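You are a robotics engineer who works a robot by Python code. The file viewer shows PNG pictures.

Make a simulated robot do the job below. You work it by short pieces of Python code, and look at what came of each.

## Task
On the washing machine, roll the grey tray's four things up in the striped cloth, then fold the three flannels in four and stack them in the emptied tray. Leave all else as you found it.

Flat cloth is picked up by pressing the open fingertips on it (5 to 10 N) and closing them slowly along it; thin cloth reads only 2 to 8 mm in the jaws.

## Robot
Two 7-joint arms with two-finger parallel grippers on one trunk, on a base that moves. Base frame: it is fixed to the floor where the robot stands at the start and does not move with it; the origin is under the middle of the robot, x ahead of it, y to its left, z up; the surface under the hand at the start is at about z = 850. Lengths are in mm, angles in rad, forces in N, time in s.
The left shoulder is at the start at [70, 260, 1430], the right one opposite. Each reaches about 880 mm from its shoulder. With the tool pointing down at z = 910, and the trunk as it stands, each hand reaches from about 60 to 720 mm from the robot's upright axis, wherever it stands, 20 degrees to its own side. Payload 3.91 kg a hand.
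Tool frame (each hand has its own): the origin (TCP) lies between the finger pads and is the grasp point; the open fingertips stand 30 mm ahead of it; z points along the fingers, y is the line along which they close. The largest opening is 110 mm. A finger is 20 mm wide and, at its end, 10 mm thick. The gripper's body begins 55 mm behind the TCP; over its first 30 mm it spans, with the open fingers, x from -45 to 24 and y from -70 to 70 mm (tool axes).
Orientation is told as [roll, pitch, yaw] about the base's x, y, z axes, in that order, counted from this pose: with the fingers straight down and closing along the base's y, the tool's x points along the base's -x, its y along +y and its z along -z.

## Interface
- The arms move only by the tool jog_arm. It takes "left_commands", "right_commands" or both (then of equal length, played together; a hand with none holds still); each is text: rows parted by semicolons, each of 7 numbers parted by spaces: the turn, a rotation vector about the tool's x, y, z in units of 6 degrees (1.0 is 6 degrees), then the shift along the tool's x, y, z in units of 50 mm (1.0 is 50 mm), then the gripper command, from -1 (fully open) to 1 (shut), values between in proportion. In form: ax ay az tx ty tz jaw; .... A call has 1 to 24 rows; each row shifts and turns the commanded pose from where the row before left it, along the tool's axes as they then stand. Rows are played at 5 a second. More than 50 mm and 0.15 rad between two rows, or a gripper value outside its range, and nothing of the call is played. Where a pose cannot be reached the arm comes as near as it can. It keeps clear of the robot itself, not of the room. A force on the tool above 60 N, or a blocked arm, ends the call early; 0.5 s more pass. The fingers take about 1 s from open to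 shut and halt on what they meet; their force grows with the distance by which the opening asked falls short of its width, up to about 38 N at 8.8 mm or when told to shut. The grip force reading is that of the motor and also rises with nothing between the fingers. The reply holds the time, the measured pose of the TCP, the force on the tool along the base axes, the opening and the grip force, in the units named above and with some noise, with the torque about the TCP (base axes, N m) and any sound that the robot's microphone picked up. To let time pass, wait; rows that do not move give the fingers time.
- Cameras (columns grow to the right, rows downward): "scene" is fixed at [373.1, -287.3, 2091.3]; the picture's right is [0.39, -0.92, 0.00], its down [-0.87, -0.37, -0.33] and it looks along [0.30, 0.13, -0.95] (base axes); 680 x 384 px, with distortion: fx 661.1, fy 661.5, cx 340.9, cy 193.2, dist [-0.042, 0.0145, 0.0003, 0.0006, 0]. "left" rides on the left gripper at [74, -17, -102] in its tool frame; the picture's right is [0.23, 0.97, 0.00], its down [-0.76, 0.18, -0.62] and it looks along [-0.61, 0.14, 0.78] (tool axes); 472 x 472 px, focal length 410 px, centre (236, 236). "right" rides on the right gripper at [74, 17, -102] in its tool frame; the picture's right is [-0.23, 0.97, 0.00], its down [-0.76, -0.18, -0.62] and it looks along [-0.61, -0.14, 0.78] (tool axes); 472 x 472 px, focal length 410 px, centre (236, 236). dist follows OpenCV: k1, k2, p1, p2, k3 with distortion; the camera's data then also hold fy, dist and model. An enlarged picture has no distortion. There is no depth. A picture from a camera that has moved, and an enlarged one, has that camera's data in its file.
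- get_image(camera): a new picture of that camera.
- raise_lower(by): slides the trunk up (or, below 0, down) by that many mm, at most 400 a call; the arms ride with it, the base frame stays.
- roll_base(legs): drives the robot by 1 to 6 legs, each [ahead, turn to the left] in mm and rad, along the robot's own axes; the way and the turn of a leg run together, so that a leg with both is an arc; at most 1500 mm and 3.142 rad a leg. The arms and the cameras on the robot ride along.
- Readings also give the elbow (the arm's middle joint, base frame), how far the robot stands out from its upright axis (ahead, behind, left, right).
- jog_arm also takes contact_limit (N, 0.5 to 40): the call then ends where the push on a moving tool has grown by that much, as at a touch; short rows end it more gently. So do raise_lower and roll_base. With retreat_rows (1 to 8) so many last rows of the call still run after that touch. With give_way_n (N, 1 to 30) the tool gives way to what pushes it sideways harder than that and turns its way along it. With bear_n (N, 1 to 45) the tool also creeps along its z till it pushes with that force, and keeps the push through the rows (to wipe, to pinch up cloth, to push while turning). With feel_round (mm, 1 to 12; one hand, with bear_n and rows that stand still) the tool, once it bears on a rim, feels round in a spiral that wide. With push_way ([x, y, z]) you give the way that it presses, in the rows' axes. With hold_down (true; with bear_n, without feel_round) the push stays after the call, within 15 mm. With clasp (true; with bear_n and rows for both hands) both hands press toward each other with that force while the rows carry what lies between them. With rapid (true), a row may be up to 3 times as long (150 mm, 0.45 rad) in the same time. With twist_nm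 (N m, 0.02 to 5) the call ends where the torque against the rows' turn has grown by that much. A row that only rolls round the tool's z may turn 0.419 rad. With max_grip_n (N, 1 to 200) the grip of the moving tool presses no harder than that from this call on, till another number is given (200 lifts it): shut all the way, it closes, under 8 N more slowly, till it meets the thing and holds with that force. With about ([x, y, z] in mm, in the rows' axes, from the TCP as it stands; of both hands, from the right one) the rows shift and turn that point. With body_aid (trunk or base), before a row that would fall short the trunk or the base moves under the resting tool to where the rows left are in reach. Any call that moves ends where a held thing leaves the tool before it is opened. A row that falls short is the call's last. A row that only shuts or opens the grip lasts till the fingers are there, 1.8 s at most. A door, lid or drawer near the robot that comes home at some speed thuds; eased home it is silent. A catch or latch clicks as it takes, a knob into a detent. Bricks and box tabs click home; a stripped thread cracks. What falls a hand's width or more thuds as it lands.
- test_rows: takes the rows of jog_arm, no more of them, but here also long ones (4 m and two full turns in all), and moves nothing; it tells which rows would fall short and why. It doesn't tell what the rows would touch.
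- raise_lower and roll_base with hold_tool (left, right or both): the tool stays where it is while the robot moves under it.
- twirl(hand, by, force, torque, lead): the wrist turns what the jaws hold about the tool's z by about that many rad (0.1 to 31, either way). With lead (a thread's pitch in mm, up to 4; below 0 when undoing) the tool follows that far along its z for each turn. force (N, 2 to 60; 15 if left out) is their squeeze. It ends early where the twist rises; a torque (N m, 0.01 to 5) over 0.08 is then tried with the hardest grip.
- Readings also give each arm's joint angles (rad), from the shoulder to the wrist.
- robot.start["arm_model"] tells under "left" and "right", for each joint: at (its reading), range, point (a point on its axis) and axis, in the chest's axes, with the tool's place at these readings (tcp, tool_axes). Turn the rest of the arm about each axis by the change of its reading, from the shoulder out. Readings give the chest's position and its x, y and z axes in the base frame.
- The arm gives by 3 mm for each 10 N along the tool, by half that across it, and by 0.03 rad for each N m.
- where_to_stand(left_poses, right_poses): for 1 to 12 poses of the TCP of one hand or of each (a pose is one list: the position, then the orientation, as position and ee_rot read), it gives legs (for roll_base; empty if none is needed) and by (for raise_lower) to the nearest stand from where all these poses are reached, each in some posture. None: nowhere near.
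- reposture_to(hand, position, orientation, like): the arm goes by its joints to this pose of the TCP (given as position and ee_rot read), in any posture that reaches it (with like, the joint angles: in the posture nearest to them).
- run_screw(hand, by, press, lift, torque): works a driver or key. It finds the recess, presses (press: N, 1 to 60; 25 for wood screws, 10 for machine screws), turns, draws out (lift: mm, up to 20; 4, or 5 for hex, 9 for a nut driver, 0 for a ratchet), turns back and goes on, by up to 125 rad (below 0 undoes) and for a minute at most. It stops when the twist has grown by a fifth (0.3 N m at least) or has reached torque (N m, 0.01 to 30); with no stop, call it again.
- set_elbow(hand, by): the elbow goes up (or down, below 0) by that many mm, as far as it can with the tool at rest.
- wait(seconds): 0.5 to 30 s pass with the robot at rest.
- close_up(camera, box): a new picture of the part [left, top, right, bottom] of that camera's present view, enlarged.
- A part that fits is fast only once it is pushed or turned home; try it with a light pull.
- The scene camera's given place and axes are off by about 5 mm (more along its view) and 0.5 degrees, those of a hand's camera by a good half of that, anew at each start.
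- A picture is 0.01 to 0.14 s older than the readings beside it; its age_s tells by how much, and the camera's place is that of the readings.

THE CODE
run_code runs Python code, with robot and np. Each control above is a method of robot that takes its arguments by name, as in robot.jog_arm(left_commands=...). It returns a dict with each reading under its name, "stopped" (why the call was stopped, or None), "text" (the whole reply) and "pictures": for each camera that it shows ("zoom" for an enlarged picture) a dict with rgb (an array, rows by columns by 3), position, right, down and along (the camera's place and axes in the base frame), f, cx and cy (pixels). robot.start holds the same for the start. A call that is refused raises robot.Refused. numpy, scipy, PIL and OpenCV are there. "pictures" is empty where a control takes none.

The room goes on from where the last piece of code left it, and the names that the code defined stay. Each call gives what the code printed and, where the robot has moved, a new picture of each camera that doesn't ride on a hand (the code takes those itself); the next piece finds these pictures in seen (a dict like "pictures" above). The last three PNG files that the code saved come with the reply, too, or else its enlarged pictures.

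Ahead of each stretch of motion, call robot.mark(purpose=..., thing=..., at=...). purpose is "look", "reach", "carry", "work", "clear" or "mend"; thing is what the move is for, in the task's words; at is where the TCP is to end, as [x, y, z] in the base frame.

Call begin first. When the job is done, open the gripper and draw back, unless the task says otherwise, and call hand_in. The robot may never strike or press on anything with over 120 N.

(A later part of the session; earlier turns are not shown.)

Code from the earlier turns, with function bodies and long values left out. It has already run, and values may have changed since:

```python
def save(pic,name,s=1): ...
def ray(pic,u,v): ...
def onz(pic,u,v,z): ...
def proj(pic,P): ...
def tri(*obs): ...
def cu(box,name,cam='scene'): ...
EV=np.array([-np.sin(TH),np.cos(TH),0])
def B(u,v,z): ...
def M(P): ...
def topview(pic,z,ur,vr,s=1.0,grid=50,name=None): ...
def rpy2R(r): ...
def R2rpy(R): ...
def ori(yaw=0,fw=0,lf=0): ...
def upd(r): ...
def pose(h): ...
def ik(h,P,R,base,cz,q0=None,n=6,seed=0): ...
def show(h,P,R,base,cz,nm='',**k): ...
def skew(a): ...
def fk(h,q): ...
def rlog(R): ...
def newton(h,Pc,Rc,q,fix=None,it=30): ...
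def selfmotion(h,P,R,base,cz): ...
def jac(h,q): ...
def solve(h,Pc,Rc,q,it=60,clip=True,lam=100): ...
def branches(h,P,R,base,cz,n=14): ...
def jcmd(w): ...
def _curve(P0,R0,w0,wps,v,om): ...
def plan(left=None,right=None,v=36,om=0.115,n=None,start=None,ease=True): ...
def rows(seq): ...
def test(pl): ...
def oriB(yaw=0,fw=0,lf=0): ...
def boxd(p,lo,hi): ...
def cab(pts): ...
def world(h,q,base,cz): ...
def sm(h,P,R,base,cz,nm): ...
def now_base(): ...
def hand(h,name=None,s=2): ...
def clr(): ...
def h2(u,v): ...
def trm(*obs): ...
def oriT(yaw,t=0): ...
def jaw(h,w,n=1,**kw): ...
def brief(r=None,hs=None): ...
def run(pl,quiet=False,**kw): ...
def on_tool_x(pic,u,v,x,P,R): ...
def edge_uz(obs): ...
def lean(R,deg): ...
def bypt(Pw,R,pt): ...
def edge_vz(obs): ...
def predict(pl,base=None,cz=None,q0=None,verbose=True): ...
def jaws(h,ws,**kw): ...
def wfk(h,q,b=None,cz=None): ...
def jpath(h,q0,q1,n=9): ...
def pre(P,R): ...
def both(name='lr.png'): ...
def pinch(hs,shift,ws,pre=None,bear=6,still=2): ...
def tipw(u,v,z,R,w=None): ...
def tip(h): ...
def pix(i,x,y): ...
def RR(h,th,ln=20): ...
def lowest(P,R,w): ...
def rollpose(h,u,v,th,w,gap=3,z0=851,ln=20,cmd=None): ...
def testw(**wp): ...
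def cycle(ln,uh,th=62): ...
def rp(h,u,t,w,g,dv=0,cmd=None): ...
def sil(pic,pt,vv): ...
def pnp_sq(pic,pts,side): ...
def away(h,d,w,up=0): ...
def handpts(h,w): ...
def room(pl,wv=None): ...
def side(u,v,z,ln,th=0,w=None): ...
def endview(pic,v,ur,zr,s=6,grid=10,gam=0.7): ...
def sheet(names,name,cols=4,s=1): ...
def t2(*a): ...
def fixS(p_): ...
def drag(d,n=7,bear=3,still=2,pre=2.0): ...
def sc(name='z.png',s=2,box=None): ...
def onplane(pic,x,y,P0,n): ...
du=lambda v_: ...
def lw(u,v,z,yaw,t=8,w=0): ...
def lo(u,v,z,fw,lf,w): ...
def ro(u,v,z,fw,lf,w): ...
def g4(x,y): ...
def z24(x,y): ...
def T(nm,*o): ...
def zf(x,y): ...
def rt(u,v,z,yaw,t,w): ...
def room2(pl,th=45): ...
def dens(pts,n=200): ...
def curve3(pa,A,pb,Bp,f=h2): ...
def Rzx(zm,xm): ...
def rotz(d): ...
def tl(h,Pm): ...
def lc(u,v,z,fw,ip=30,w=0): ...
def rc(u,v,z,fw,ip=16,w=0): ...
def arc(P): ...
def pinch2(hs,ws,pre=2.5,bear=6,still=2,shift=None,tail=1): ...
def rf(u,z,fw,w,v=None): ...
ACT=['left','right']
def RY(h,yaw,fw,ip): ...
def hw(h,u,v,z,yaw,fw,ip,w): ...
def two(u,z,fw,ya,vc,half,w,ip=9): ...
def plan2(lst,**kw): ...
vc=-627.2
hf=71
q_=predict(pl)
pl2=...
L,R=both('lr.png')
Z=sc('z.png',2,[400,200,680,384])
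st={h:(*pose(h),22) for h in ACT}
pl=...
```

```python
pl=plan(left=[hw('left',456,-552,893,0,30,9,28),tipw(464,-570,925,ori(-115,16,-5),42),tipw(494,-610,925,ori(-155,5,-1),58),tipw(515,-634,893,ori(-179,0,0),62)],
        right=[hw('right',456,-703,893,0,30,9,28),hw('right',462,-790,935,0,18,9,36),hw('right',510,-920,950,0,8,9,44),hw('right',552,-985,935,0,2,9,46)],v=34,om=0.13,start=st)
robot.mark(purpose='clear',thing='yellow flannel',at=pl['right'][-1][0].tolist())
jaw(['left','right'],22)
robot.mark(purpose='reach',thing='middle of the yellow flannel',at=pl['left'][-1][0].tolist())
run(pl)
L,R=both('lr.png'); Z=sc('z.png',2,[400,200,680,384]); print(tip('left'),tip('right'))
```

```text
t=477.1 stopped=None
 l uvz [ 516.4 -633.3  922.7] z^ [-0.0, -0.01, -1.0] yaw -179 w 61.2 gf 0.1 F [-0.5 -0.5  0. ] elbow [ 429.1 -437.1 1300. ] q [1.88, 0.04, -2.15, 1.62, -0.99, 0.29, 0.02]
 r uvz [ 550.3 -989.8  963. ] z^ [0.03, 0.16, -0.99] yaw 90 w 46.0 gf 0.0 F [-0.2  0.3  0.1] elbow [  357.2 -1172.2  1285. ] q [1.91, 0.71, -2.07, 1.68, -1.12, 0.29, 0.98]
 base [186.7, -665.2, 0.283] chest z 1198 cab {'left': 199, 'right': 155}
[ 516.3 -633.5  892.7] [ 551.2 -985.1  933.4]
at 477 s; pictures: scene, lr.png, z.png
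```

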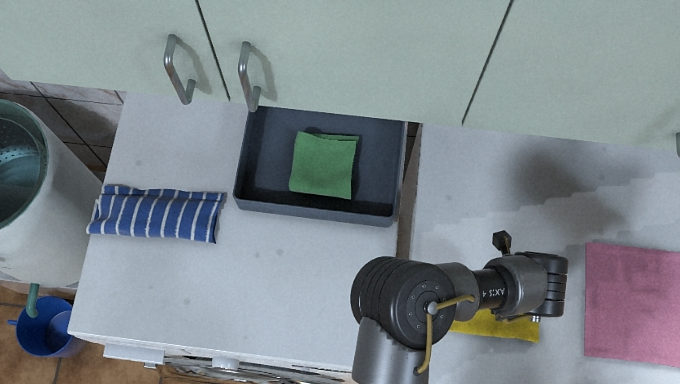

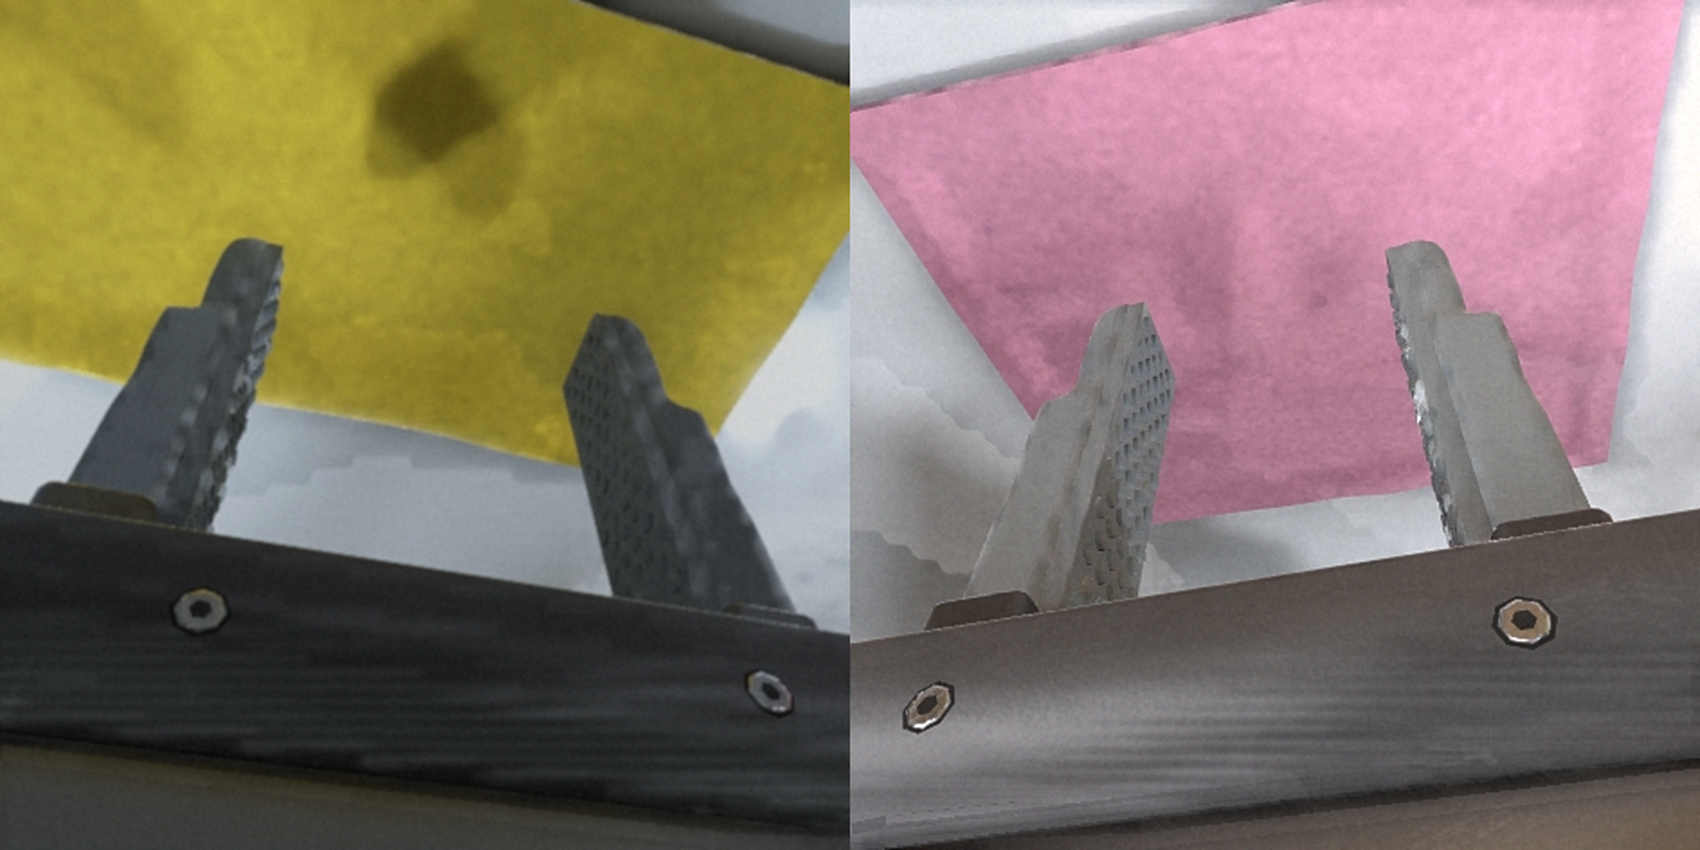

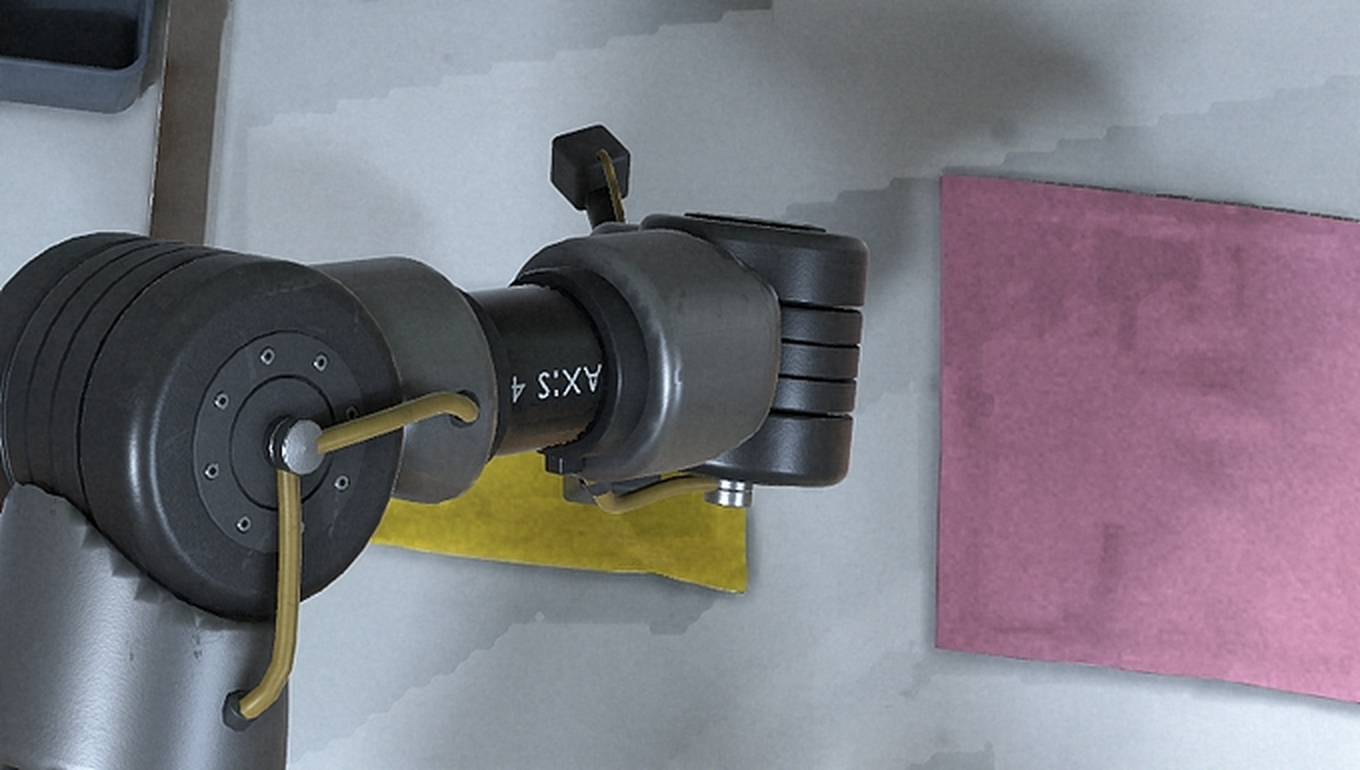

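```python
for x,y in[(582,0),(849,85),(849,235),(720,435),(0,357),(260,402),(578,467)]: print('y',np.round(M(onz(L,*pix(0,x,y),860)),1))
for x,y in[(851,112),(1290,2),(851,152),(1035,420),(1683,2),(1608,461),(1160,523),(1640,250)]: print('p',np.round(M(onz(R,*pix(1,x,y),857)),1))
for x,y in[(374,542),(650,574),(745,592)]: print('ys',np.round(M(onz(Z,*h2(x,y),859)),1))
PINK_R=R
ACT=['left']
pl=plan(left=[tipw(517,-633.5,862,ori(-179,0,0),62)],v=18)
robot.mark(purpose='reach',thing='middle of the yellow flannel',at=pl['left'][-1][0].tolist())
run(pl,quiet=True)
pinch2(['left'],[55,48,41,34,27,20,14],pre=3,bear=6)
L=hand('left','l.png',2); Z=sc('z.png',2,[400,200,680,384]); print(tip('left'))
```

```text
y [ 572.6 -651.2  860. ]
y [ 571.7 -711.3  860. ]
y [ 542.3 -731.2  860. ]
y [ 478.8 -731.6  860. ]
y [ 456.8 -532.5  860. ]
y [ 458.5 -601.   860. ]
y [ 457.2 -696.2  860. ]
p [  660.3 -1016.7   857. ]
p [  540.2 -1016.2   857. ]
p [  667.5 -1006.7   857. ]
p [ 668.5 -893.4  857. ]
p [ 447.4 -994.5  857. ]
p [ 447.5 -814.6  857. ]
p [ 644.8 -815.6  857. ]
p [ 448.2 -921.9  857. ]
ys [ 466.  -563.3  859. ]
ys [ 466.6 -685.6  859. ]
ys [ 463.7 -727.6  859. ]
  >> left_mean force: [0.08, -0.47, 5.65] | right_mean force: [-0.16, 0.26, 0.05]
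t=481.6 stopped=None
 l uvz [ 516.8 -633.8  886.5] z^ [0.0, 0.0, -1.0] yaw -179 w 14.4 gf 3.7 F [-0.3 -0.6  5.8] elbow [ 435.4 -444.1 1272. ] q [1.81, 0.02, -2.17, 1.58, -0.97, 0.23, 0.01]
 base [186.7, -665.2, 0.283] chest z 1198 cab {'left': 210, 'right': 156}
[ 516.9 -633.8  856.5]
at 482 s; pictures: scene, l.png, z.png
```

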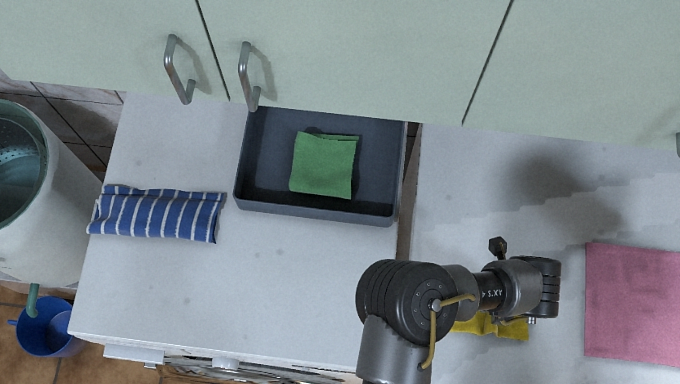

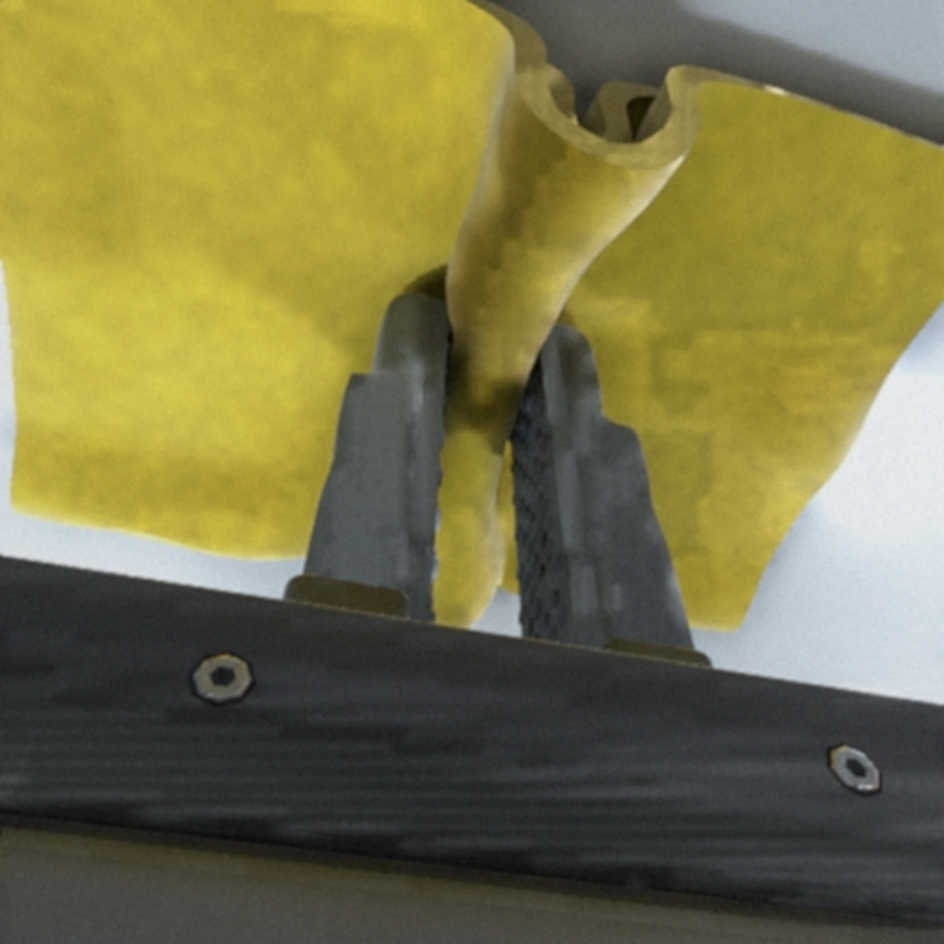

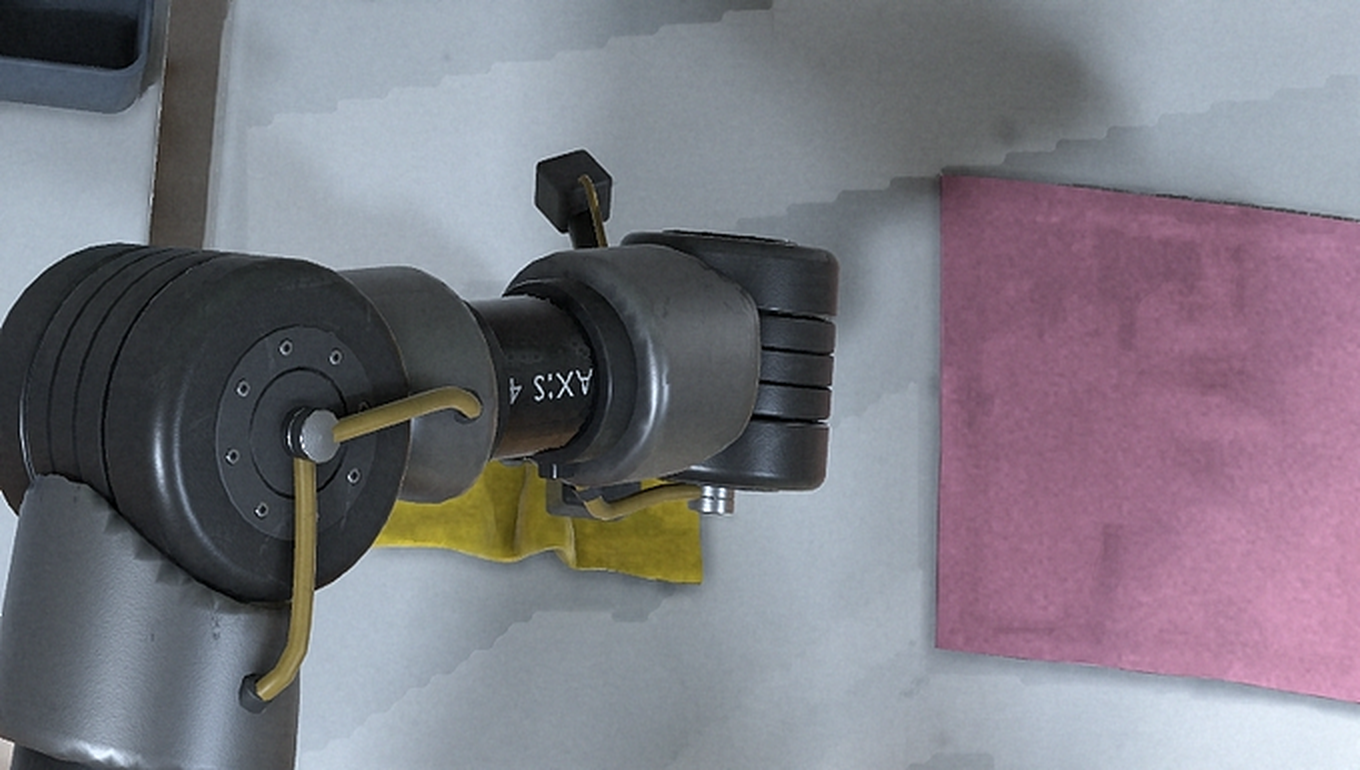

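```python
jaw('left',9); brief(); w=9
def lf_(u,z,fw,w,v=-290): return tipw(u,v,z,ori(-90,fw,0),w)
pl=plan(left=[tipw(517,-633,905,ori(-179,0,0),w),tipw(520,-620,952,ori(-168,0,0),w),tipw(545,-500,1005,ori(-128,10,0),w),tipw(620,-350,1024,ori(-95,32,0),w),
              lf_(720,1018,45,w,-294),lf_(795,990,48,w),lf_(816,964,47,w)],v=30,om=0.13)
q_=predict(pl); room(pl); room2(pl,90); testw(pl)
print(len(pl['left']))
```

```text
t=482.2 stopped=None
 l uvz [ 516.8 -633.7  886.6] z^ [0.0, 0.0, -1.0] yaw -179 w 11.3 gf 9.0 F [-0.3 -1.3  5.8] elbow [ 434.7 -442.9 1272. ] q [1.81, 0.03, -2.17, 1.59, -0.97, 0.23, 0.01]
 base [186.7, -665.2, 0.283] chest z 1198 cab {'left': 210, 'right': 156}
pred left min cab 137 at 21 max err 0.3 [1.73, 0.63, -2.1, 1.09, -0.52, -0.11, 0.55] [ 382.9 -228.4 1233.2]
room left {('finger', 'counter'): (np.float64(4.1), 0.0)}
cupboard left {}
Traceback (most recent call last):
  File "code221", line 5, in <module>
    q_=predict(pl); room(pl); room2(pl,90); testw(pl)
                                            ~~~~~^^^^
TypeError: testw() takes 0 positional arguments but 1 was given
at 482 s; pictures: scene
```

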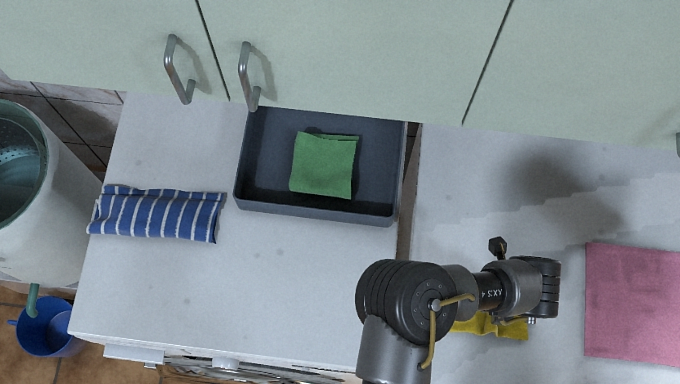

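```python
pl=plan(left=[tipw(517,-633,905,ori(-179,0,0),w),tipw(520,-620,952,ori(-168,0,0),w),tipw(545,-500,1005,ori(-128,10,0),w),tipw(620,-350,1024,ori(-95,32,0),w),
              lf_(720,1018,45,w,-294),lf_(795,990,48,w),lf_(816,964,47,w)],v=33,om=0.135)
print(len(pl['left'])); q_=predict(pl); test(pl)
plB=plan(left=[lf_(788,941,41,w),lf_(762,919,34,w),lf_(738,900,28,w)],v=16,start={'left':pl['left'][-1]})
predict(plB,q0=q_); room(plB); room({'left':[plB['left'][-1]]*2},38)
robot.mark(purpose='carry',thing='yellow flannel',at=plB['left'][-1][0].tolist())
run(pl)
L=hand('left','l.png',2); Z=sc('z.png',2,[200,90,440,240]); print(tip('left'))
```

```text
23
pred left min cab 137 at 19 max err 0.3 [1.73, 0.63, -2.1, 1.09, -0.52, -0.11, 0.55] [ 383.  -228.6 1233.1]
TEST (22 rows): every row is in reach
pred left min cab 154 at 0 max err 0.3 [1.73, 0.63, -2.14, 1.15, -0.78, 0.04, 0.61] [ 383.3 -229.3 1234.5]
room left {}
room left {}
t=487.1 stopped=None
 l uvz [ 794.8 -290.4  982.1] z^ [0.73, 0.01, -0.69] yaw -90 w 10.5 gf 6.4 F [-0.6 -1.1 -0.5] elbow [ 385.2 -229.6 1232. ] q [1.72, 0.62, -2.09, 1.08, -0.54, -0.12, 0.55]
 base [186.7, -665.2, 0.283] chest z 1199 cab {'left': 154, 'right': 156}
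[ 816.6 -290.2  961.5]
at 488 s; pictures: scene, l.png, z.png
```

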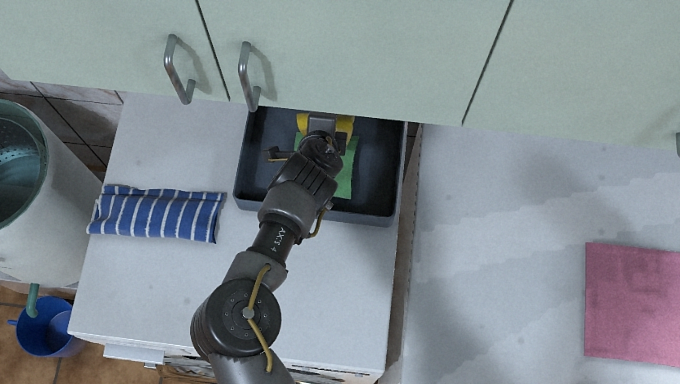

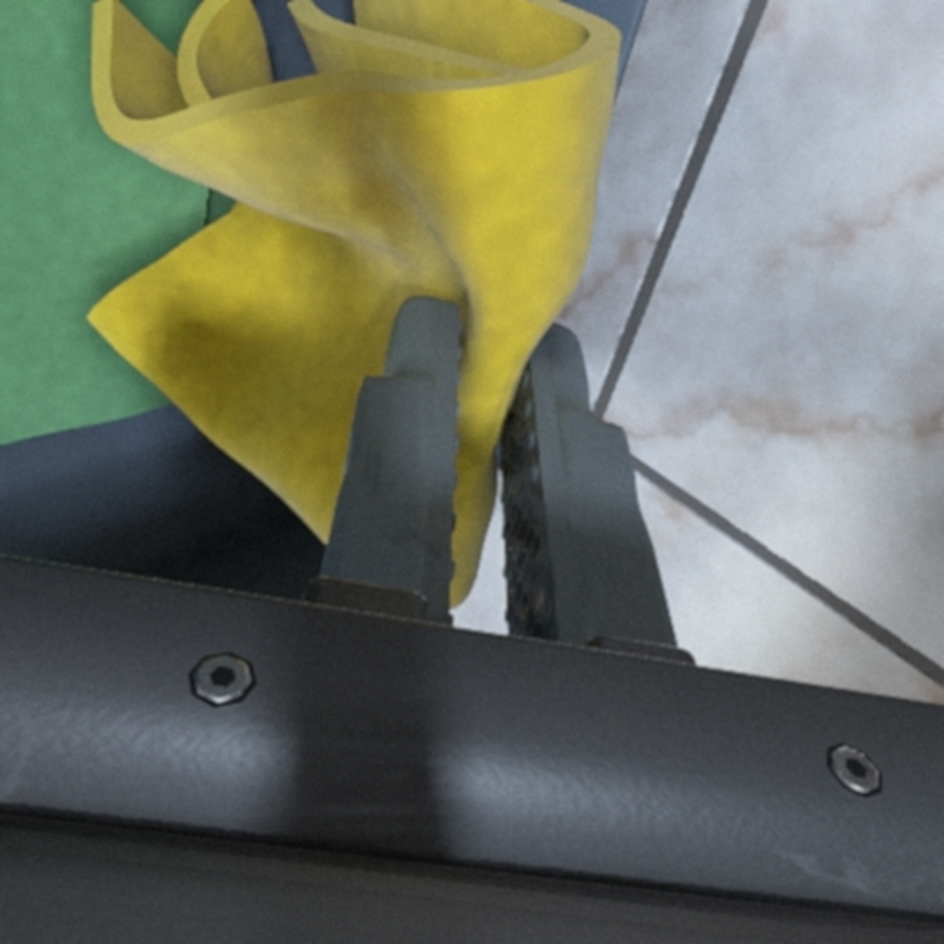

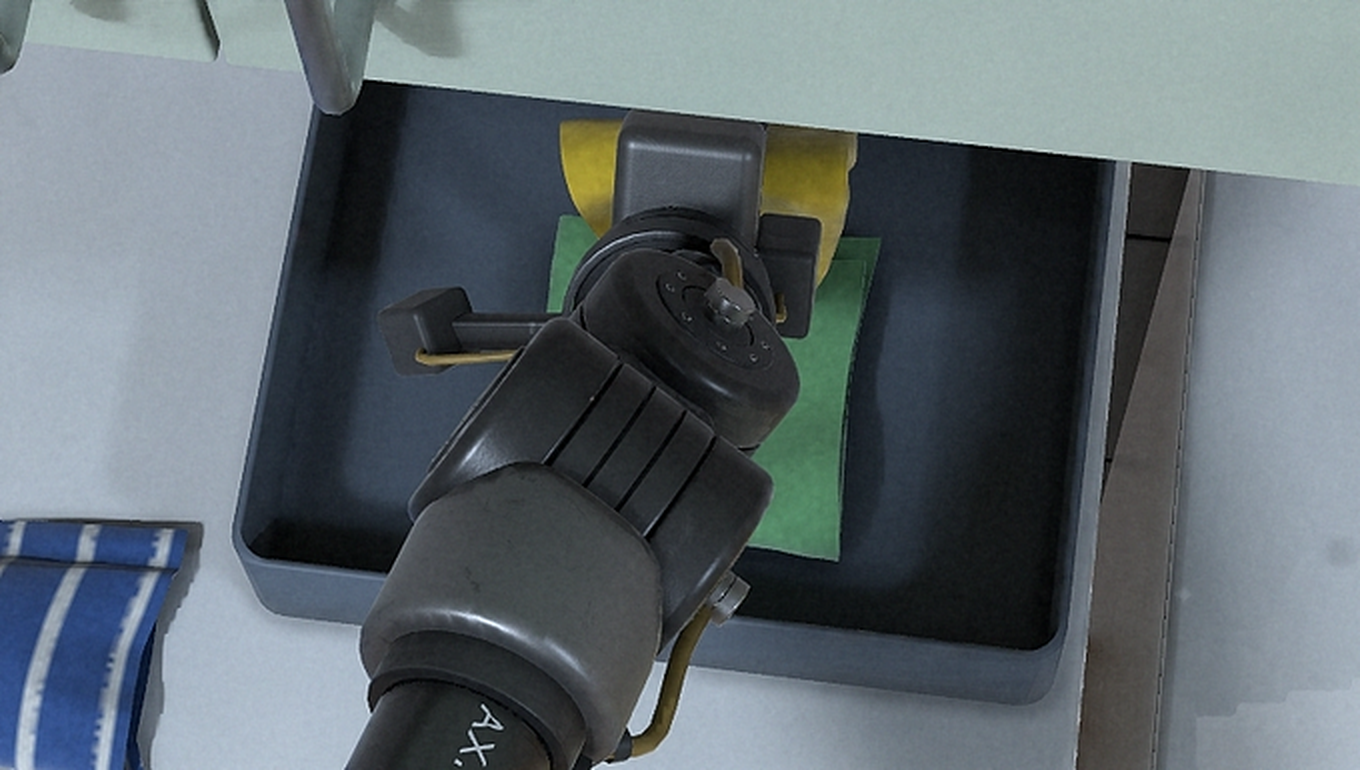

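```python
for x,y in[(88,318),(240,205),(330,545)]:
    print([np.round(M(onplane(L,*h2(x,y),B(0,v,0),EV))).tolist() for v in(-290,-310,-325,-345)])
for x,y in[(100,5),(110,130),(185,70),(295,5),(610,35)]:
    print([np.round(M(onplane(L,*h2(x,y),B(0,v,0),EV))).tolist() for v in(-235,-250)])
print('green far edge',np.round(M(onz(L,*h2(210,205),872))),np.round(M(onz(L,*h2(100,420),872))))
```

```text
[[761.0, -290.0, 928.0], [776.0, -310.0, 897.0], [787.0, -325.0, 874.0], [802.0, -345.0, 842.0]]
[[810.0, -290.0, 898.0], [838.0, -310.0, 858.0], [859.0, -325.0, 829.0], [887.0, -345.0, 789.0]]
[[761.0, -290.0, 988.0], [776.0, -310.0, 974.0], [787.0, -325.0, 963.0], [802.0, -345.0, 948.0]]
[[743.0, -235.0, 971.0], [774.0, -250.0, 911.0]]
[[731.0, -235.0, 996.0], [751.0, -250.0, 957.0]]
[[741.0, -235.0, 986.0], [771.0, -250.0, 939.0]]
[[765.0, -235.0, 967.0], [815.0, -250.0, 904.0]]
[[814.0, -235.0, 973.0], [906.0, -250.0, 913.0]]
green far edge [ 819. -302.  872.] [ 789. -356.  872.]
at 488 s; pictures: none, as the robot has not moved
```

```python
plB=plan(left=[lf_(838,955,49,w),lf_(810,951,46,w),lf_(782,943,41,w),lf_(757,924,34,w)],v=15)
predict(plB); room(plB); test(plB)
run(plB)
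L=hand('left','l.png',2); Z=sc('z.png',2,[200,90,440,240]); print(tip('left'))
```

```text
pred left min cab 154 at 0 max err 0.1 [1.74, 0.65, -2.11, 1.18, -0.72, -0.04, 0.6] [ 377.7 -221.2 1238.6]
room left {}
TEST (9 rows): every row is in reach
t=490.0 stopped=None
 l uvz [ 739.6 -289.3  948.6] z^ [0.56, -0.01, -0.83] yaw -90 w 10.5 gf 6.0 F [-0.2 -1.  -0.3] elbow [ 376.2 -217.6 1239. ] q [1.75, 0.65, -2.11, 1.19, -0.71, -0.04, 0.61]
 base [186.7, -665.2, 0.283] chest z 1199 cab {'left': 157, 'right': 155}
[ 756.6 -289.6  923.8]
at 490 s; pictures: scene, l.png, z.png
```

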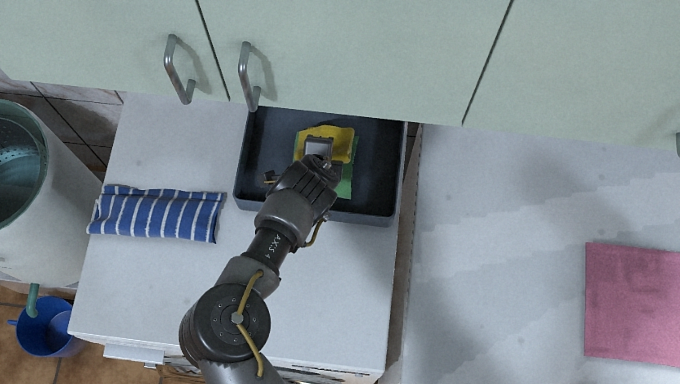

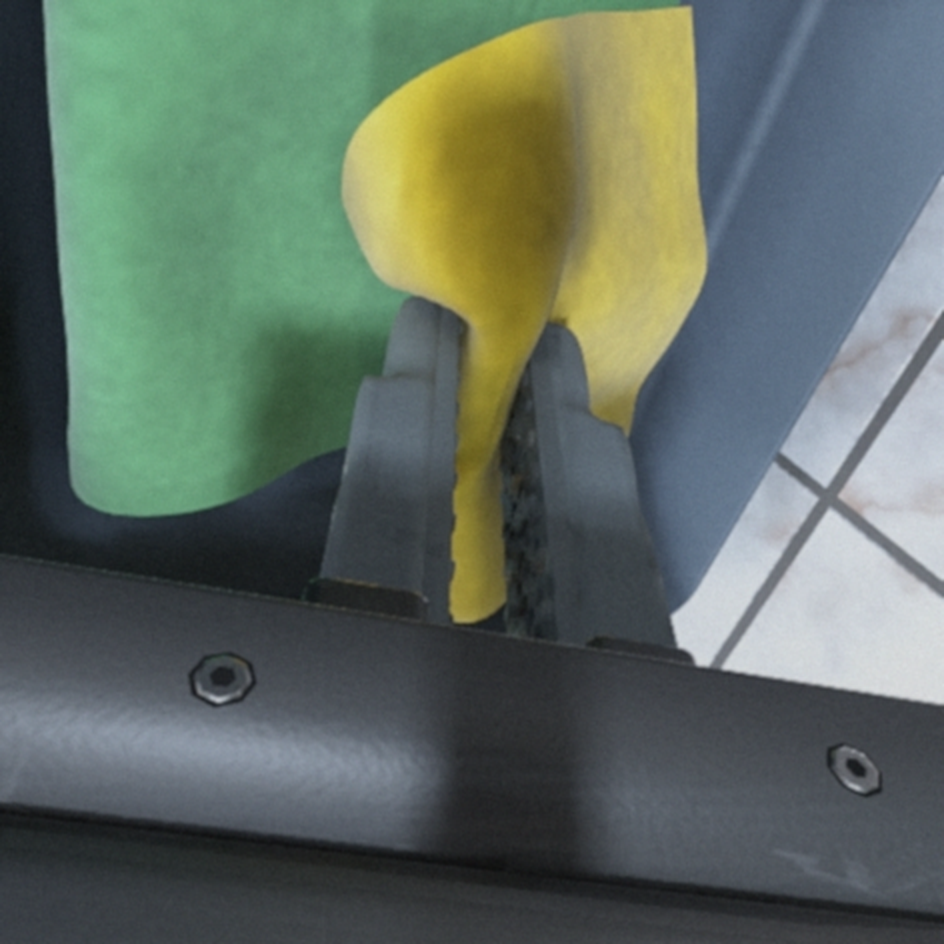

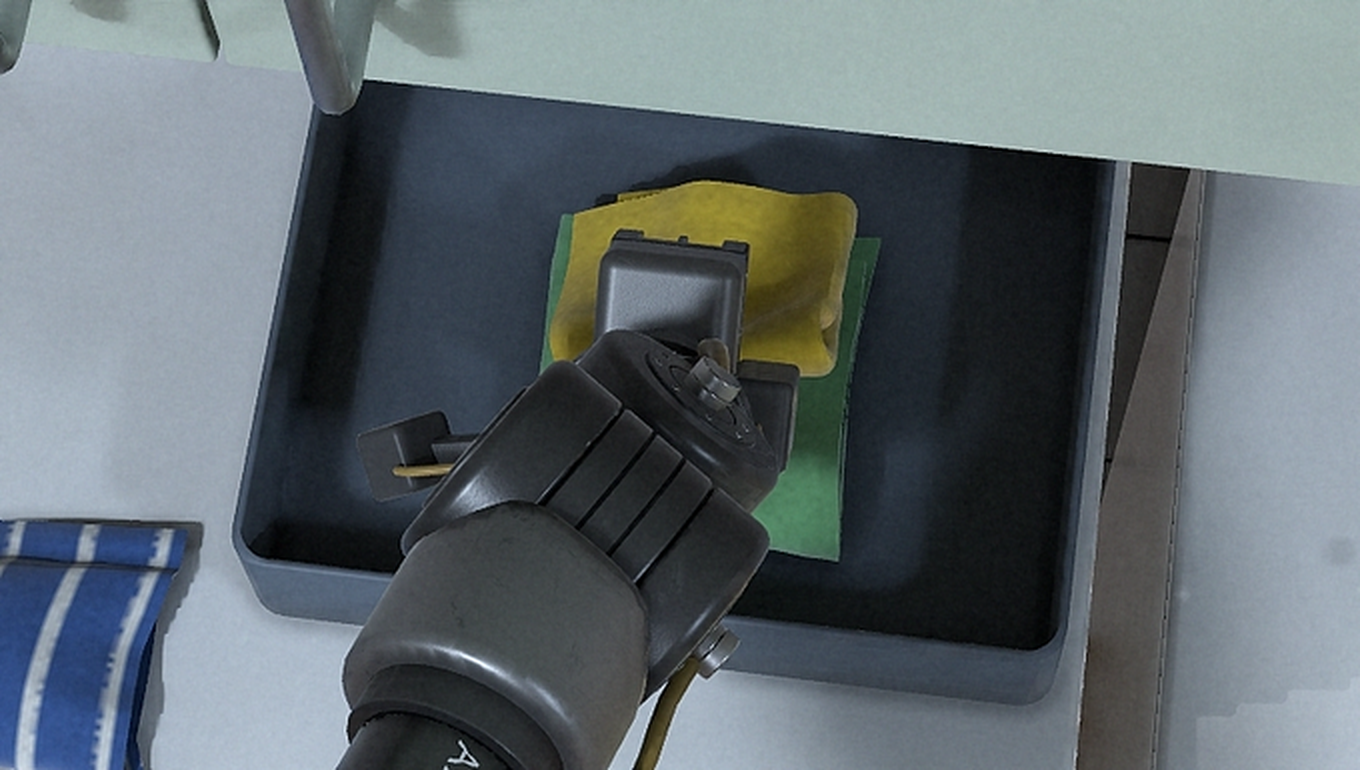

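```python
plB=plan(left=[lf_(744,910,30,w),lf_(733,899,27,w)],v=14)
predict(plB); room(plB); room({'left':[plB['left'][-1]]*2},38)
run(plB,quiet=True)
L1_=hand('left','l1.png',2)
robot.mark(purpose='clear',thing='yellow flannel',at=lf_(694,965,22,40)[0].tolist())
jaw('left',34)
pl=plan(left=[lf_(721,909,25,36),lf_(706,933,23,38),lf_(690,965,22,40)],v=17)
predict(pl); room(pl)
run(pl)
L=hand('left','l.png',2); Z=sc('z.png',2,[200,90,440,240]); print(tip('left'))
```

```text
pred left min cab 158 at 0 max err 0.2 [1.74, 0.63, -2.13, 1.15, -0.79, 0.05, 0.62] [ 382.9 -228.8 1235.6]
room left {}
room left {}
pred left min cab 108 at 7 max err 0.3 [1.9, 0.69, -2.12, 1.31, -1.0, 0.1, 0.66] [ 361.  -210.8 1284.2]
room left {}
t=493.6 stopped=None
 l uvz [ 679.1 -290.6  991.8] z^ [0.38, 0.01, -0.93] yaw -90 w 40.6 gf 0.1 F [-0.4 -1.  -0.5] elbow [ 361.7 -210.3 1286. ] q [1.91, 0.68, -2.13, 1.32, -0.98, 0.09, 0.68]
 base [186.7, -665.2, 0.283] chest z 1199 cab {'left': 109, 'right': 156}
[ 690.5 -290.4  964. ]
at 494 s; pictures: scene, l1.png, l.png, z.png
```

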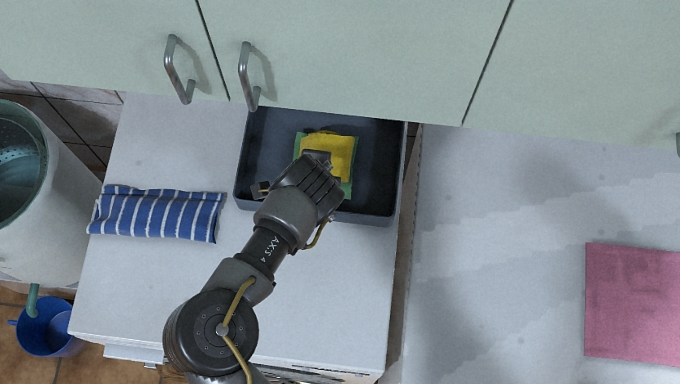

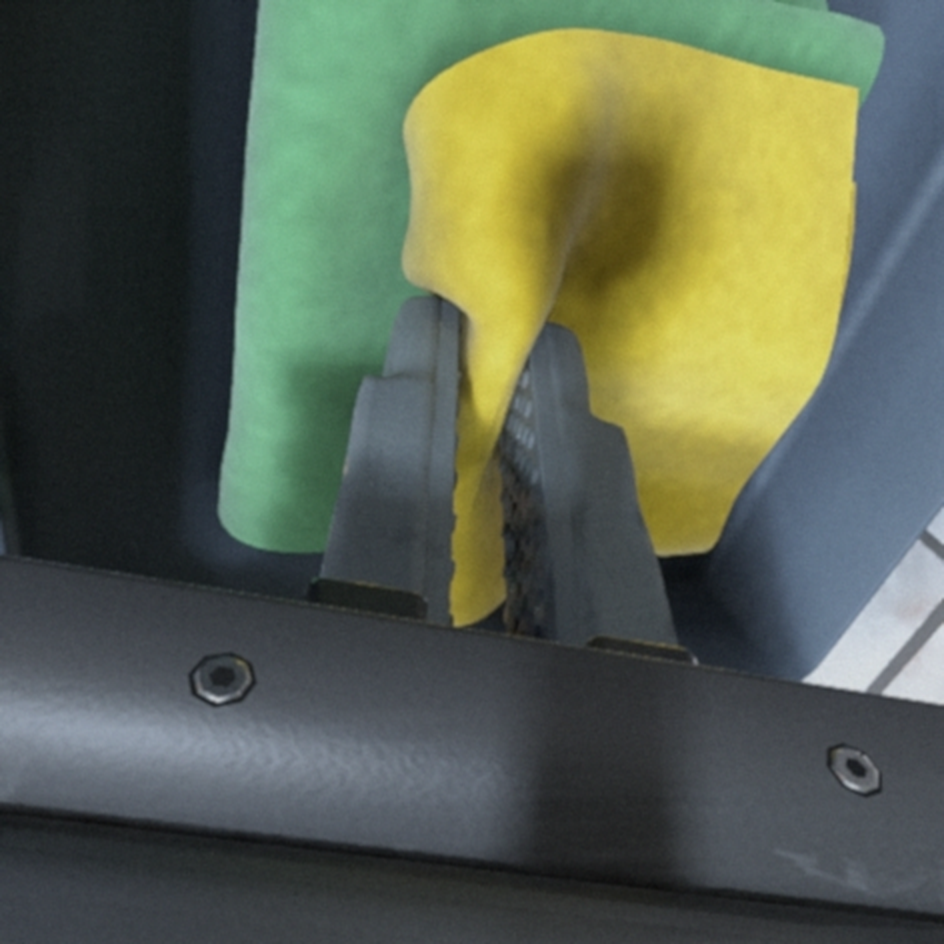

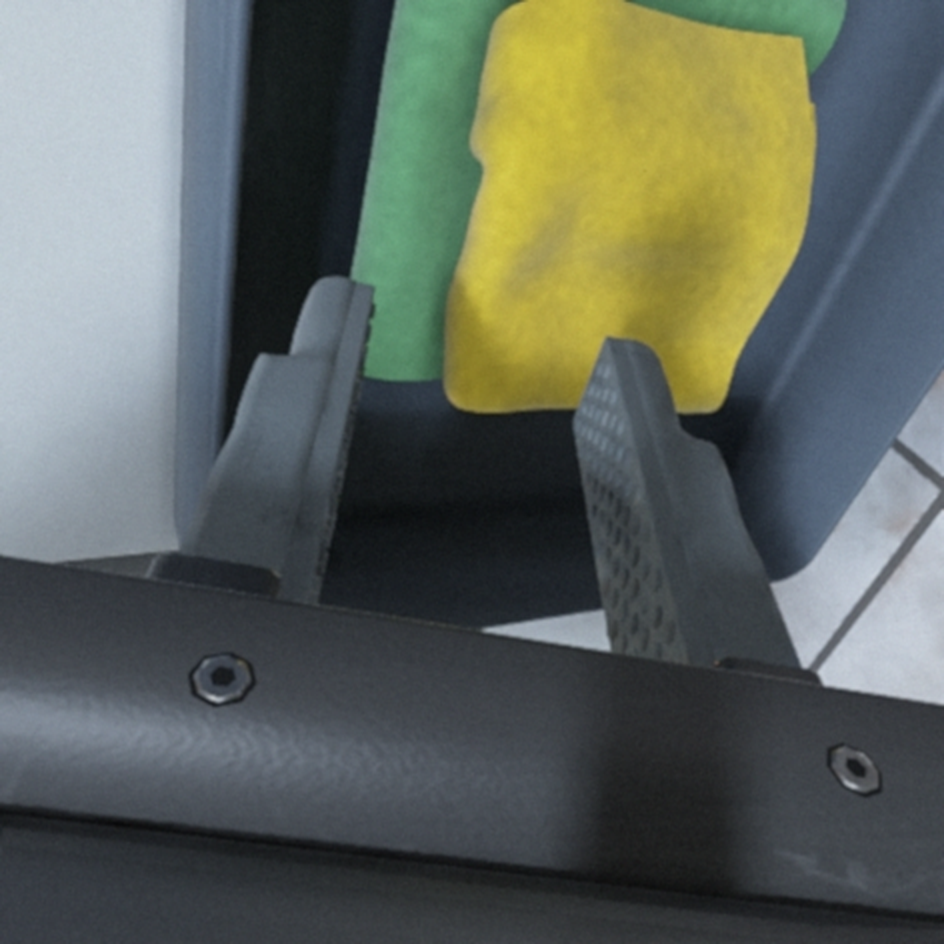

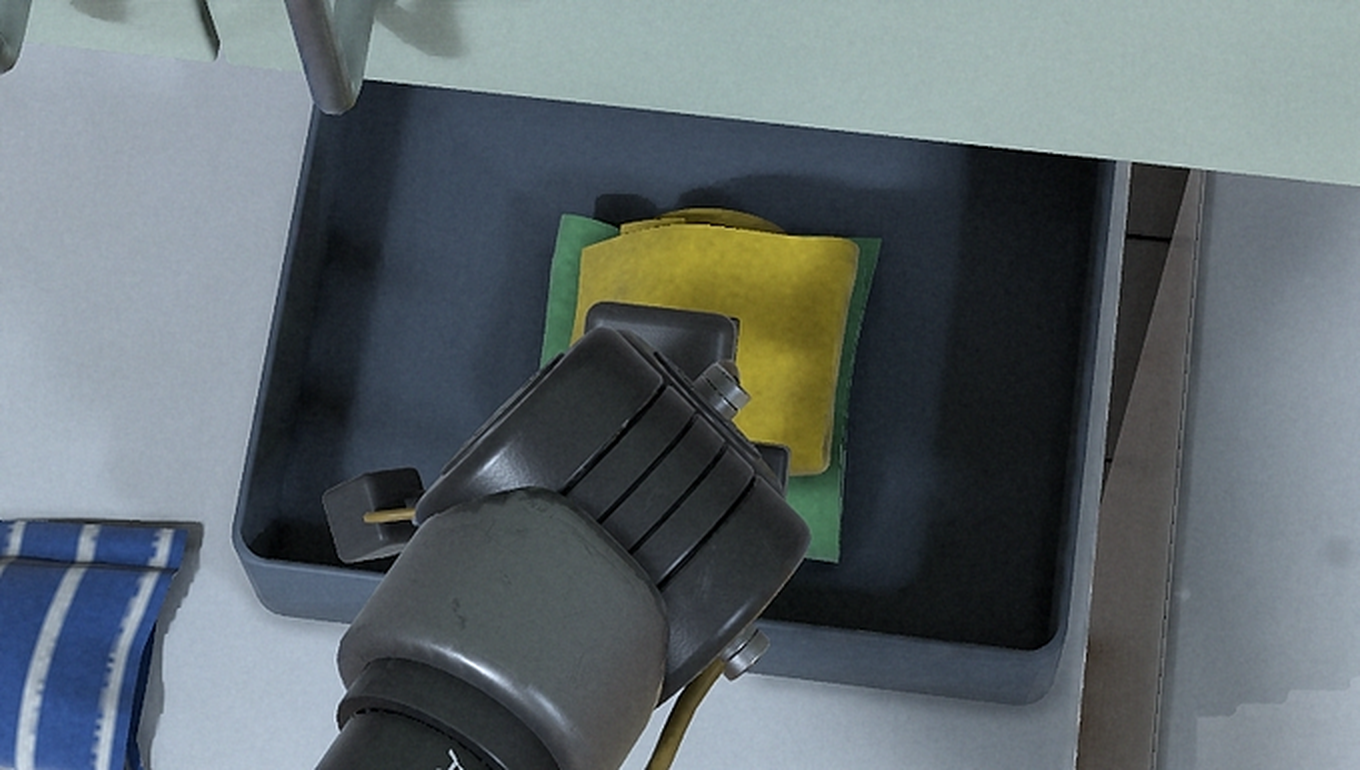

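```python
a=cu([200,0,430,230],'a.png','left'); save(a,'a.png',2.4)
b=fixS(cu([285,120,365,205],'b.png')); save(b,'b.png',2)
for x,y,z in[(802,38,890),(630,2,892),(500,15,890),(472,140,888),(447,300,890),(460,408,892),(725,405,892),(815,130,885)]: print(np.round(M(onz(L,*h2(x,y),z))))
```

```text
[ 807. -241.  890.]
[ 749. -241.  892.]
[ 717. -249.  890.]
[ 718. -278.  888.]
[ 721. -322.  890.]
[ 733. -359.  892.]
[ 843. -363.  892.]
[ 832. -265.  885.]
at 494 s; pictures: a.png, b.png
```

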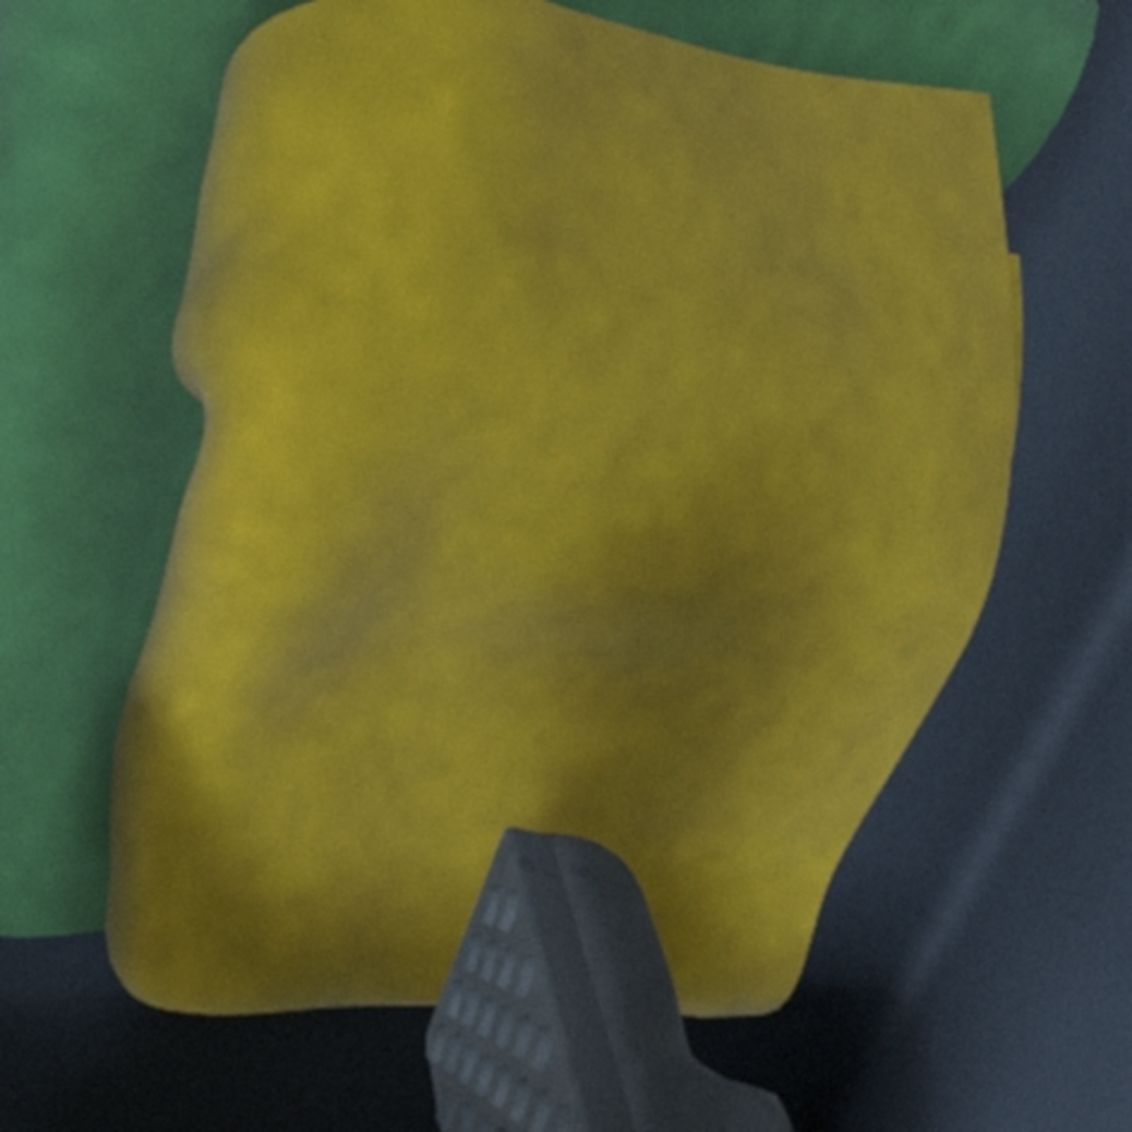

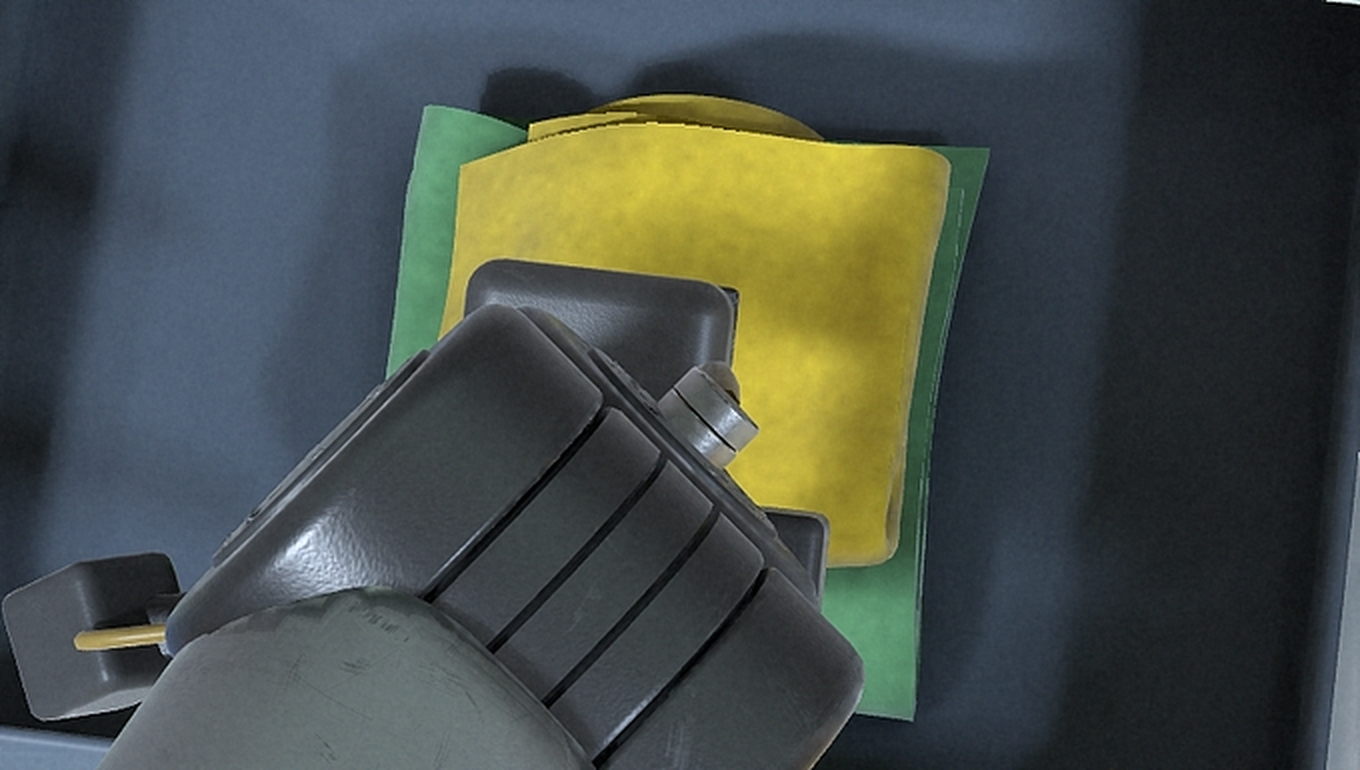

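```python
pl=plan(left=[lo(775,-200,948,46,10,40)],v=28)
predict(pl); room(pl); test(pl)
robot.mark(purpose='look',thing='open edge of the yellow flannel',at=pl['left'][-1][0].tolist())
run(pl)
L=hand('left','l.png',2); b=fixS(cu([285,120,365,205],'b.png')); save(b,'b.png',2)
x,y=proj(L,B(760,-250,882))[0]; print(x,y)
a=cu([int(max(0,x-130)),int(max(0,y-110)),int(min(472,x+130)),int(y+150)],'a.png','left'); save(a,'a.png',2.4)
```

```text
pred left min cab 110 at 0 max err 0.0 [1.68, 0.85, -2.06, 1.08, -0.42, 0.11, 0.48] [ 333.7 -164.3 1214.3]
room left {}
TEST (6 rows): every row is in reach
t=495.3 stopped=None
 l uvz [ 752.6 -195.9  968.6] z^ [0.72, -0.12, -0.68] yaw -79 w 40.6 gf 0.0 F [ 0.  -1.  -0.6] elbow [ 332.5 -160.1 1212.1] q [1.67, 0.85, -2.02, 1.08, -0.44, 0.1, 0.47]
 base [186.7, -665.2, 0.283] chest z 1199 cab {'left': 189, 'right': 156}
91.03827821619612 169.36429760063453
at 495 s; pictures: scene, l.png, b.png, a.png
```

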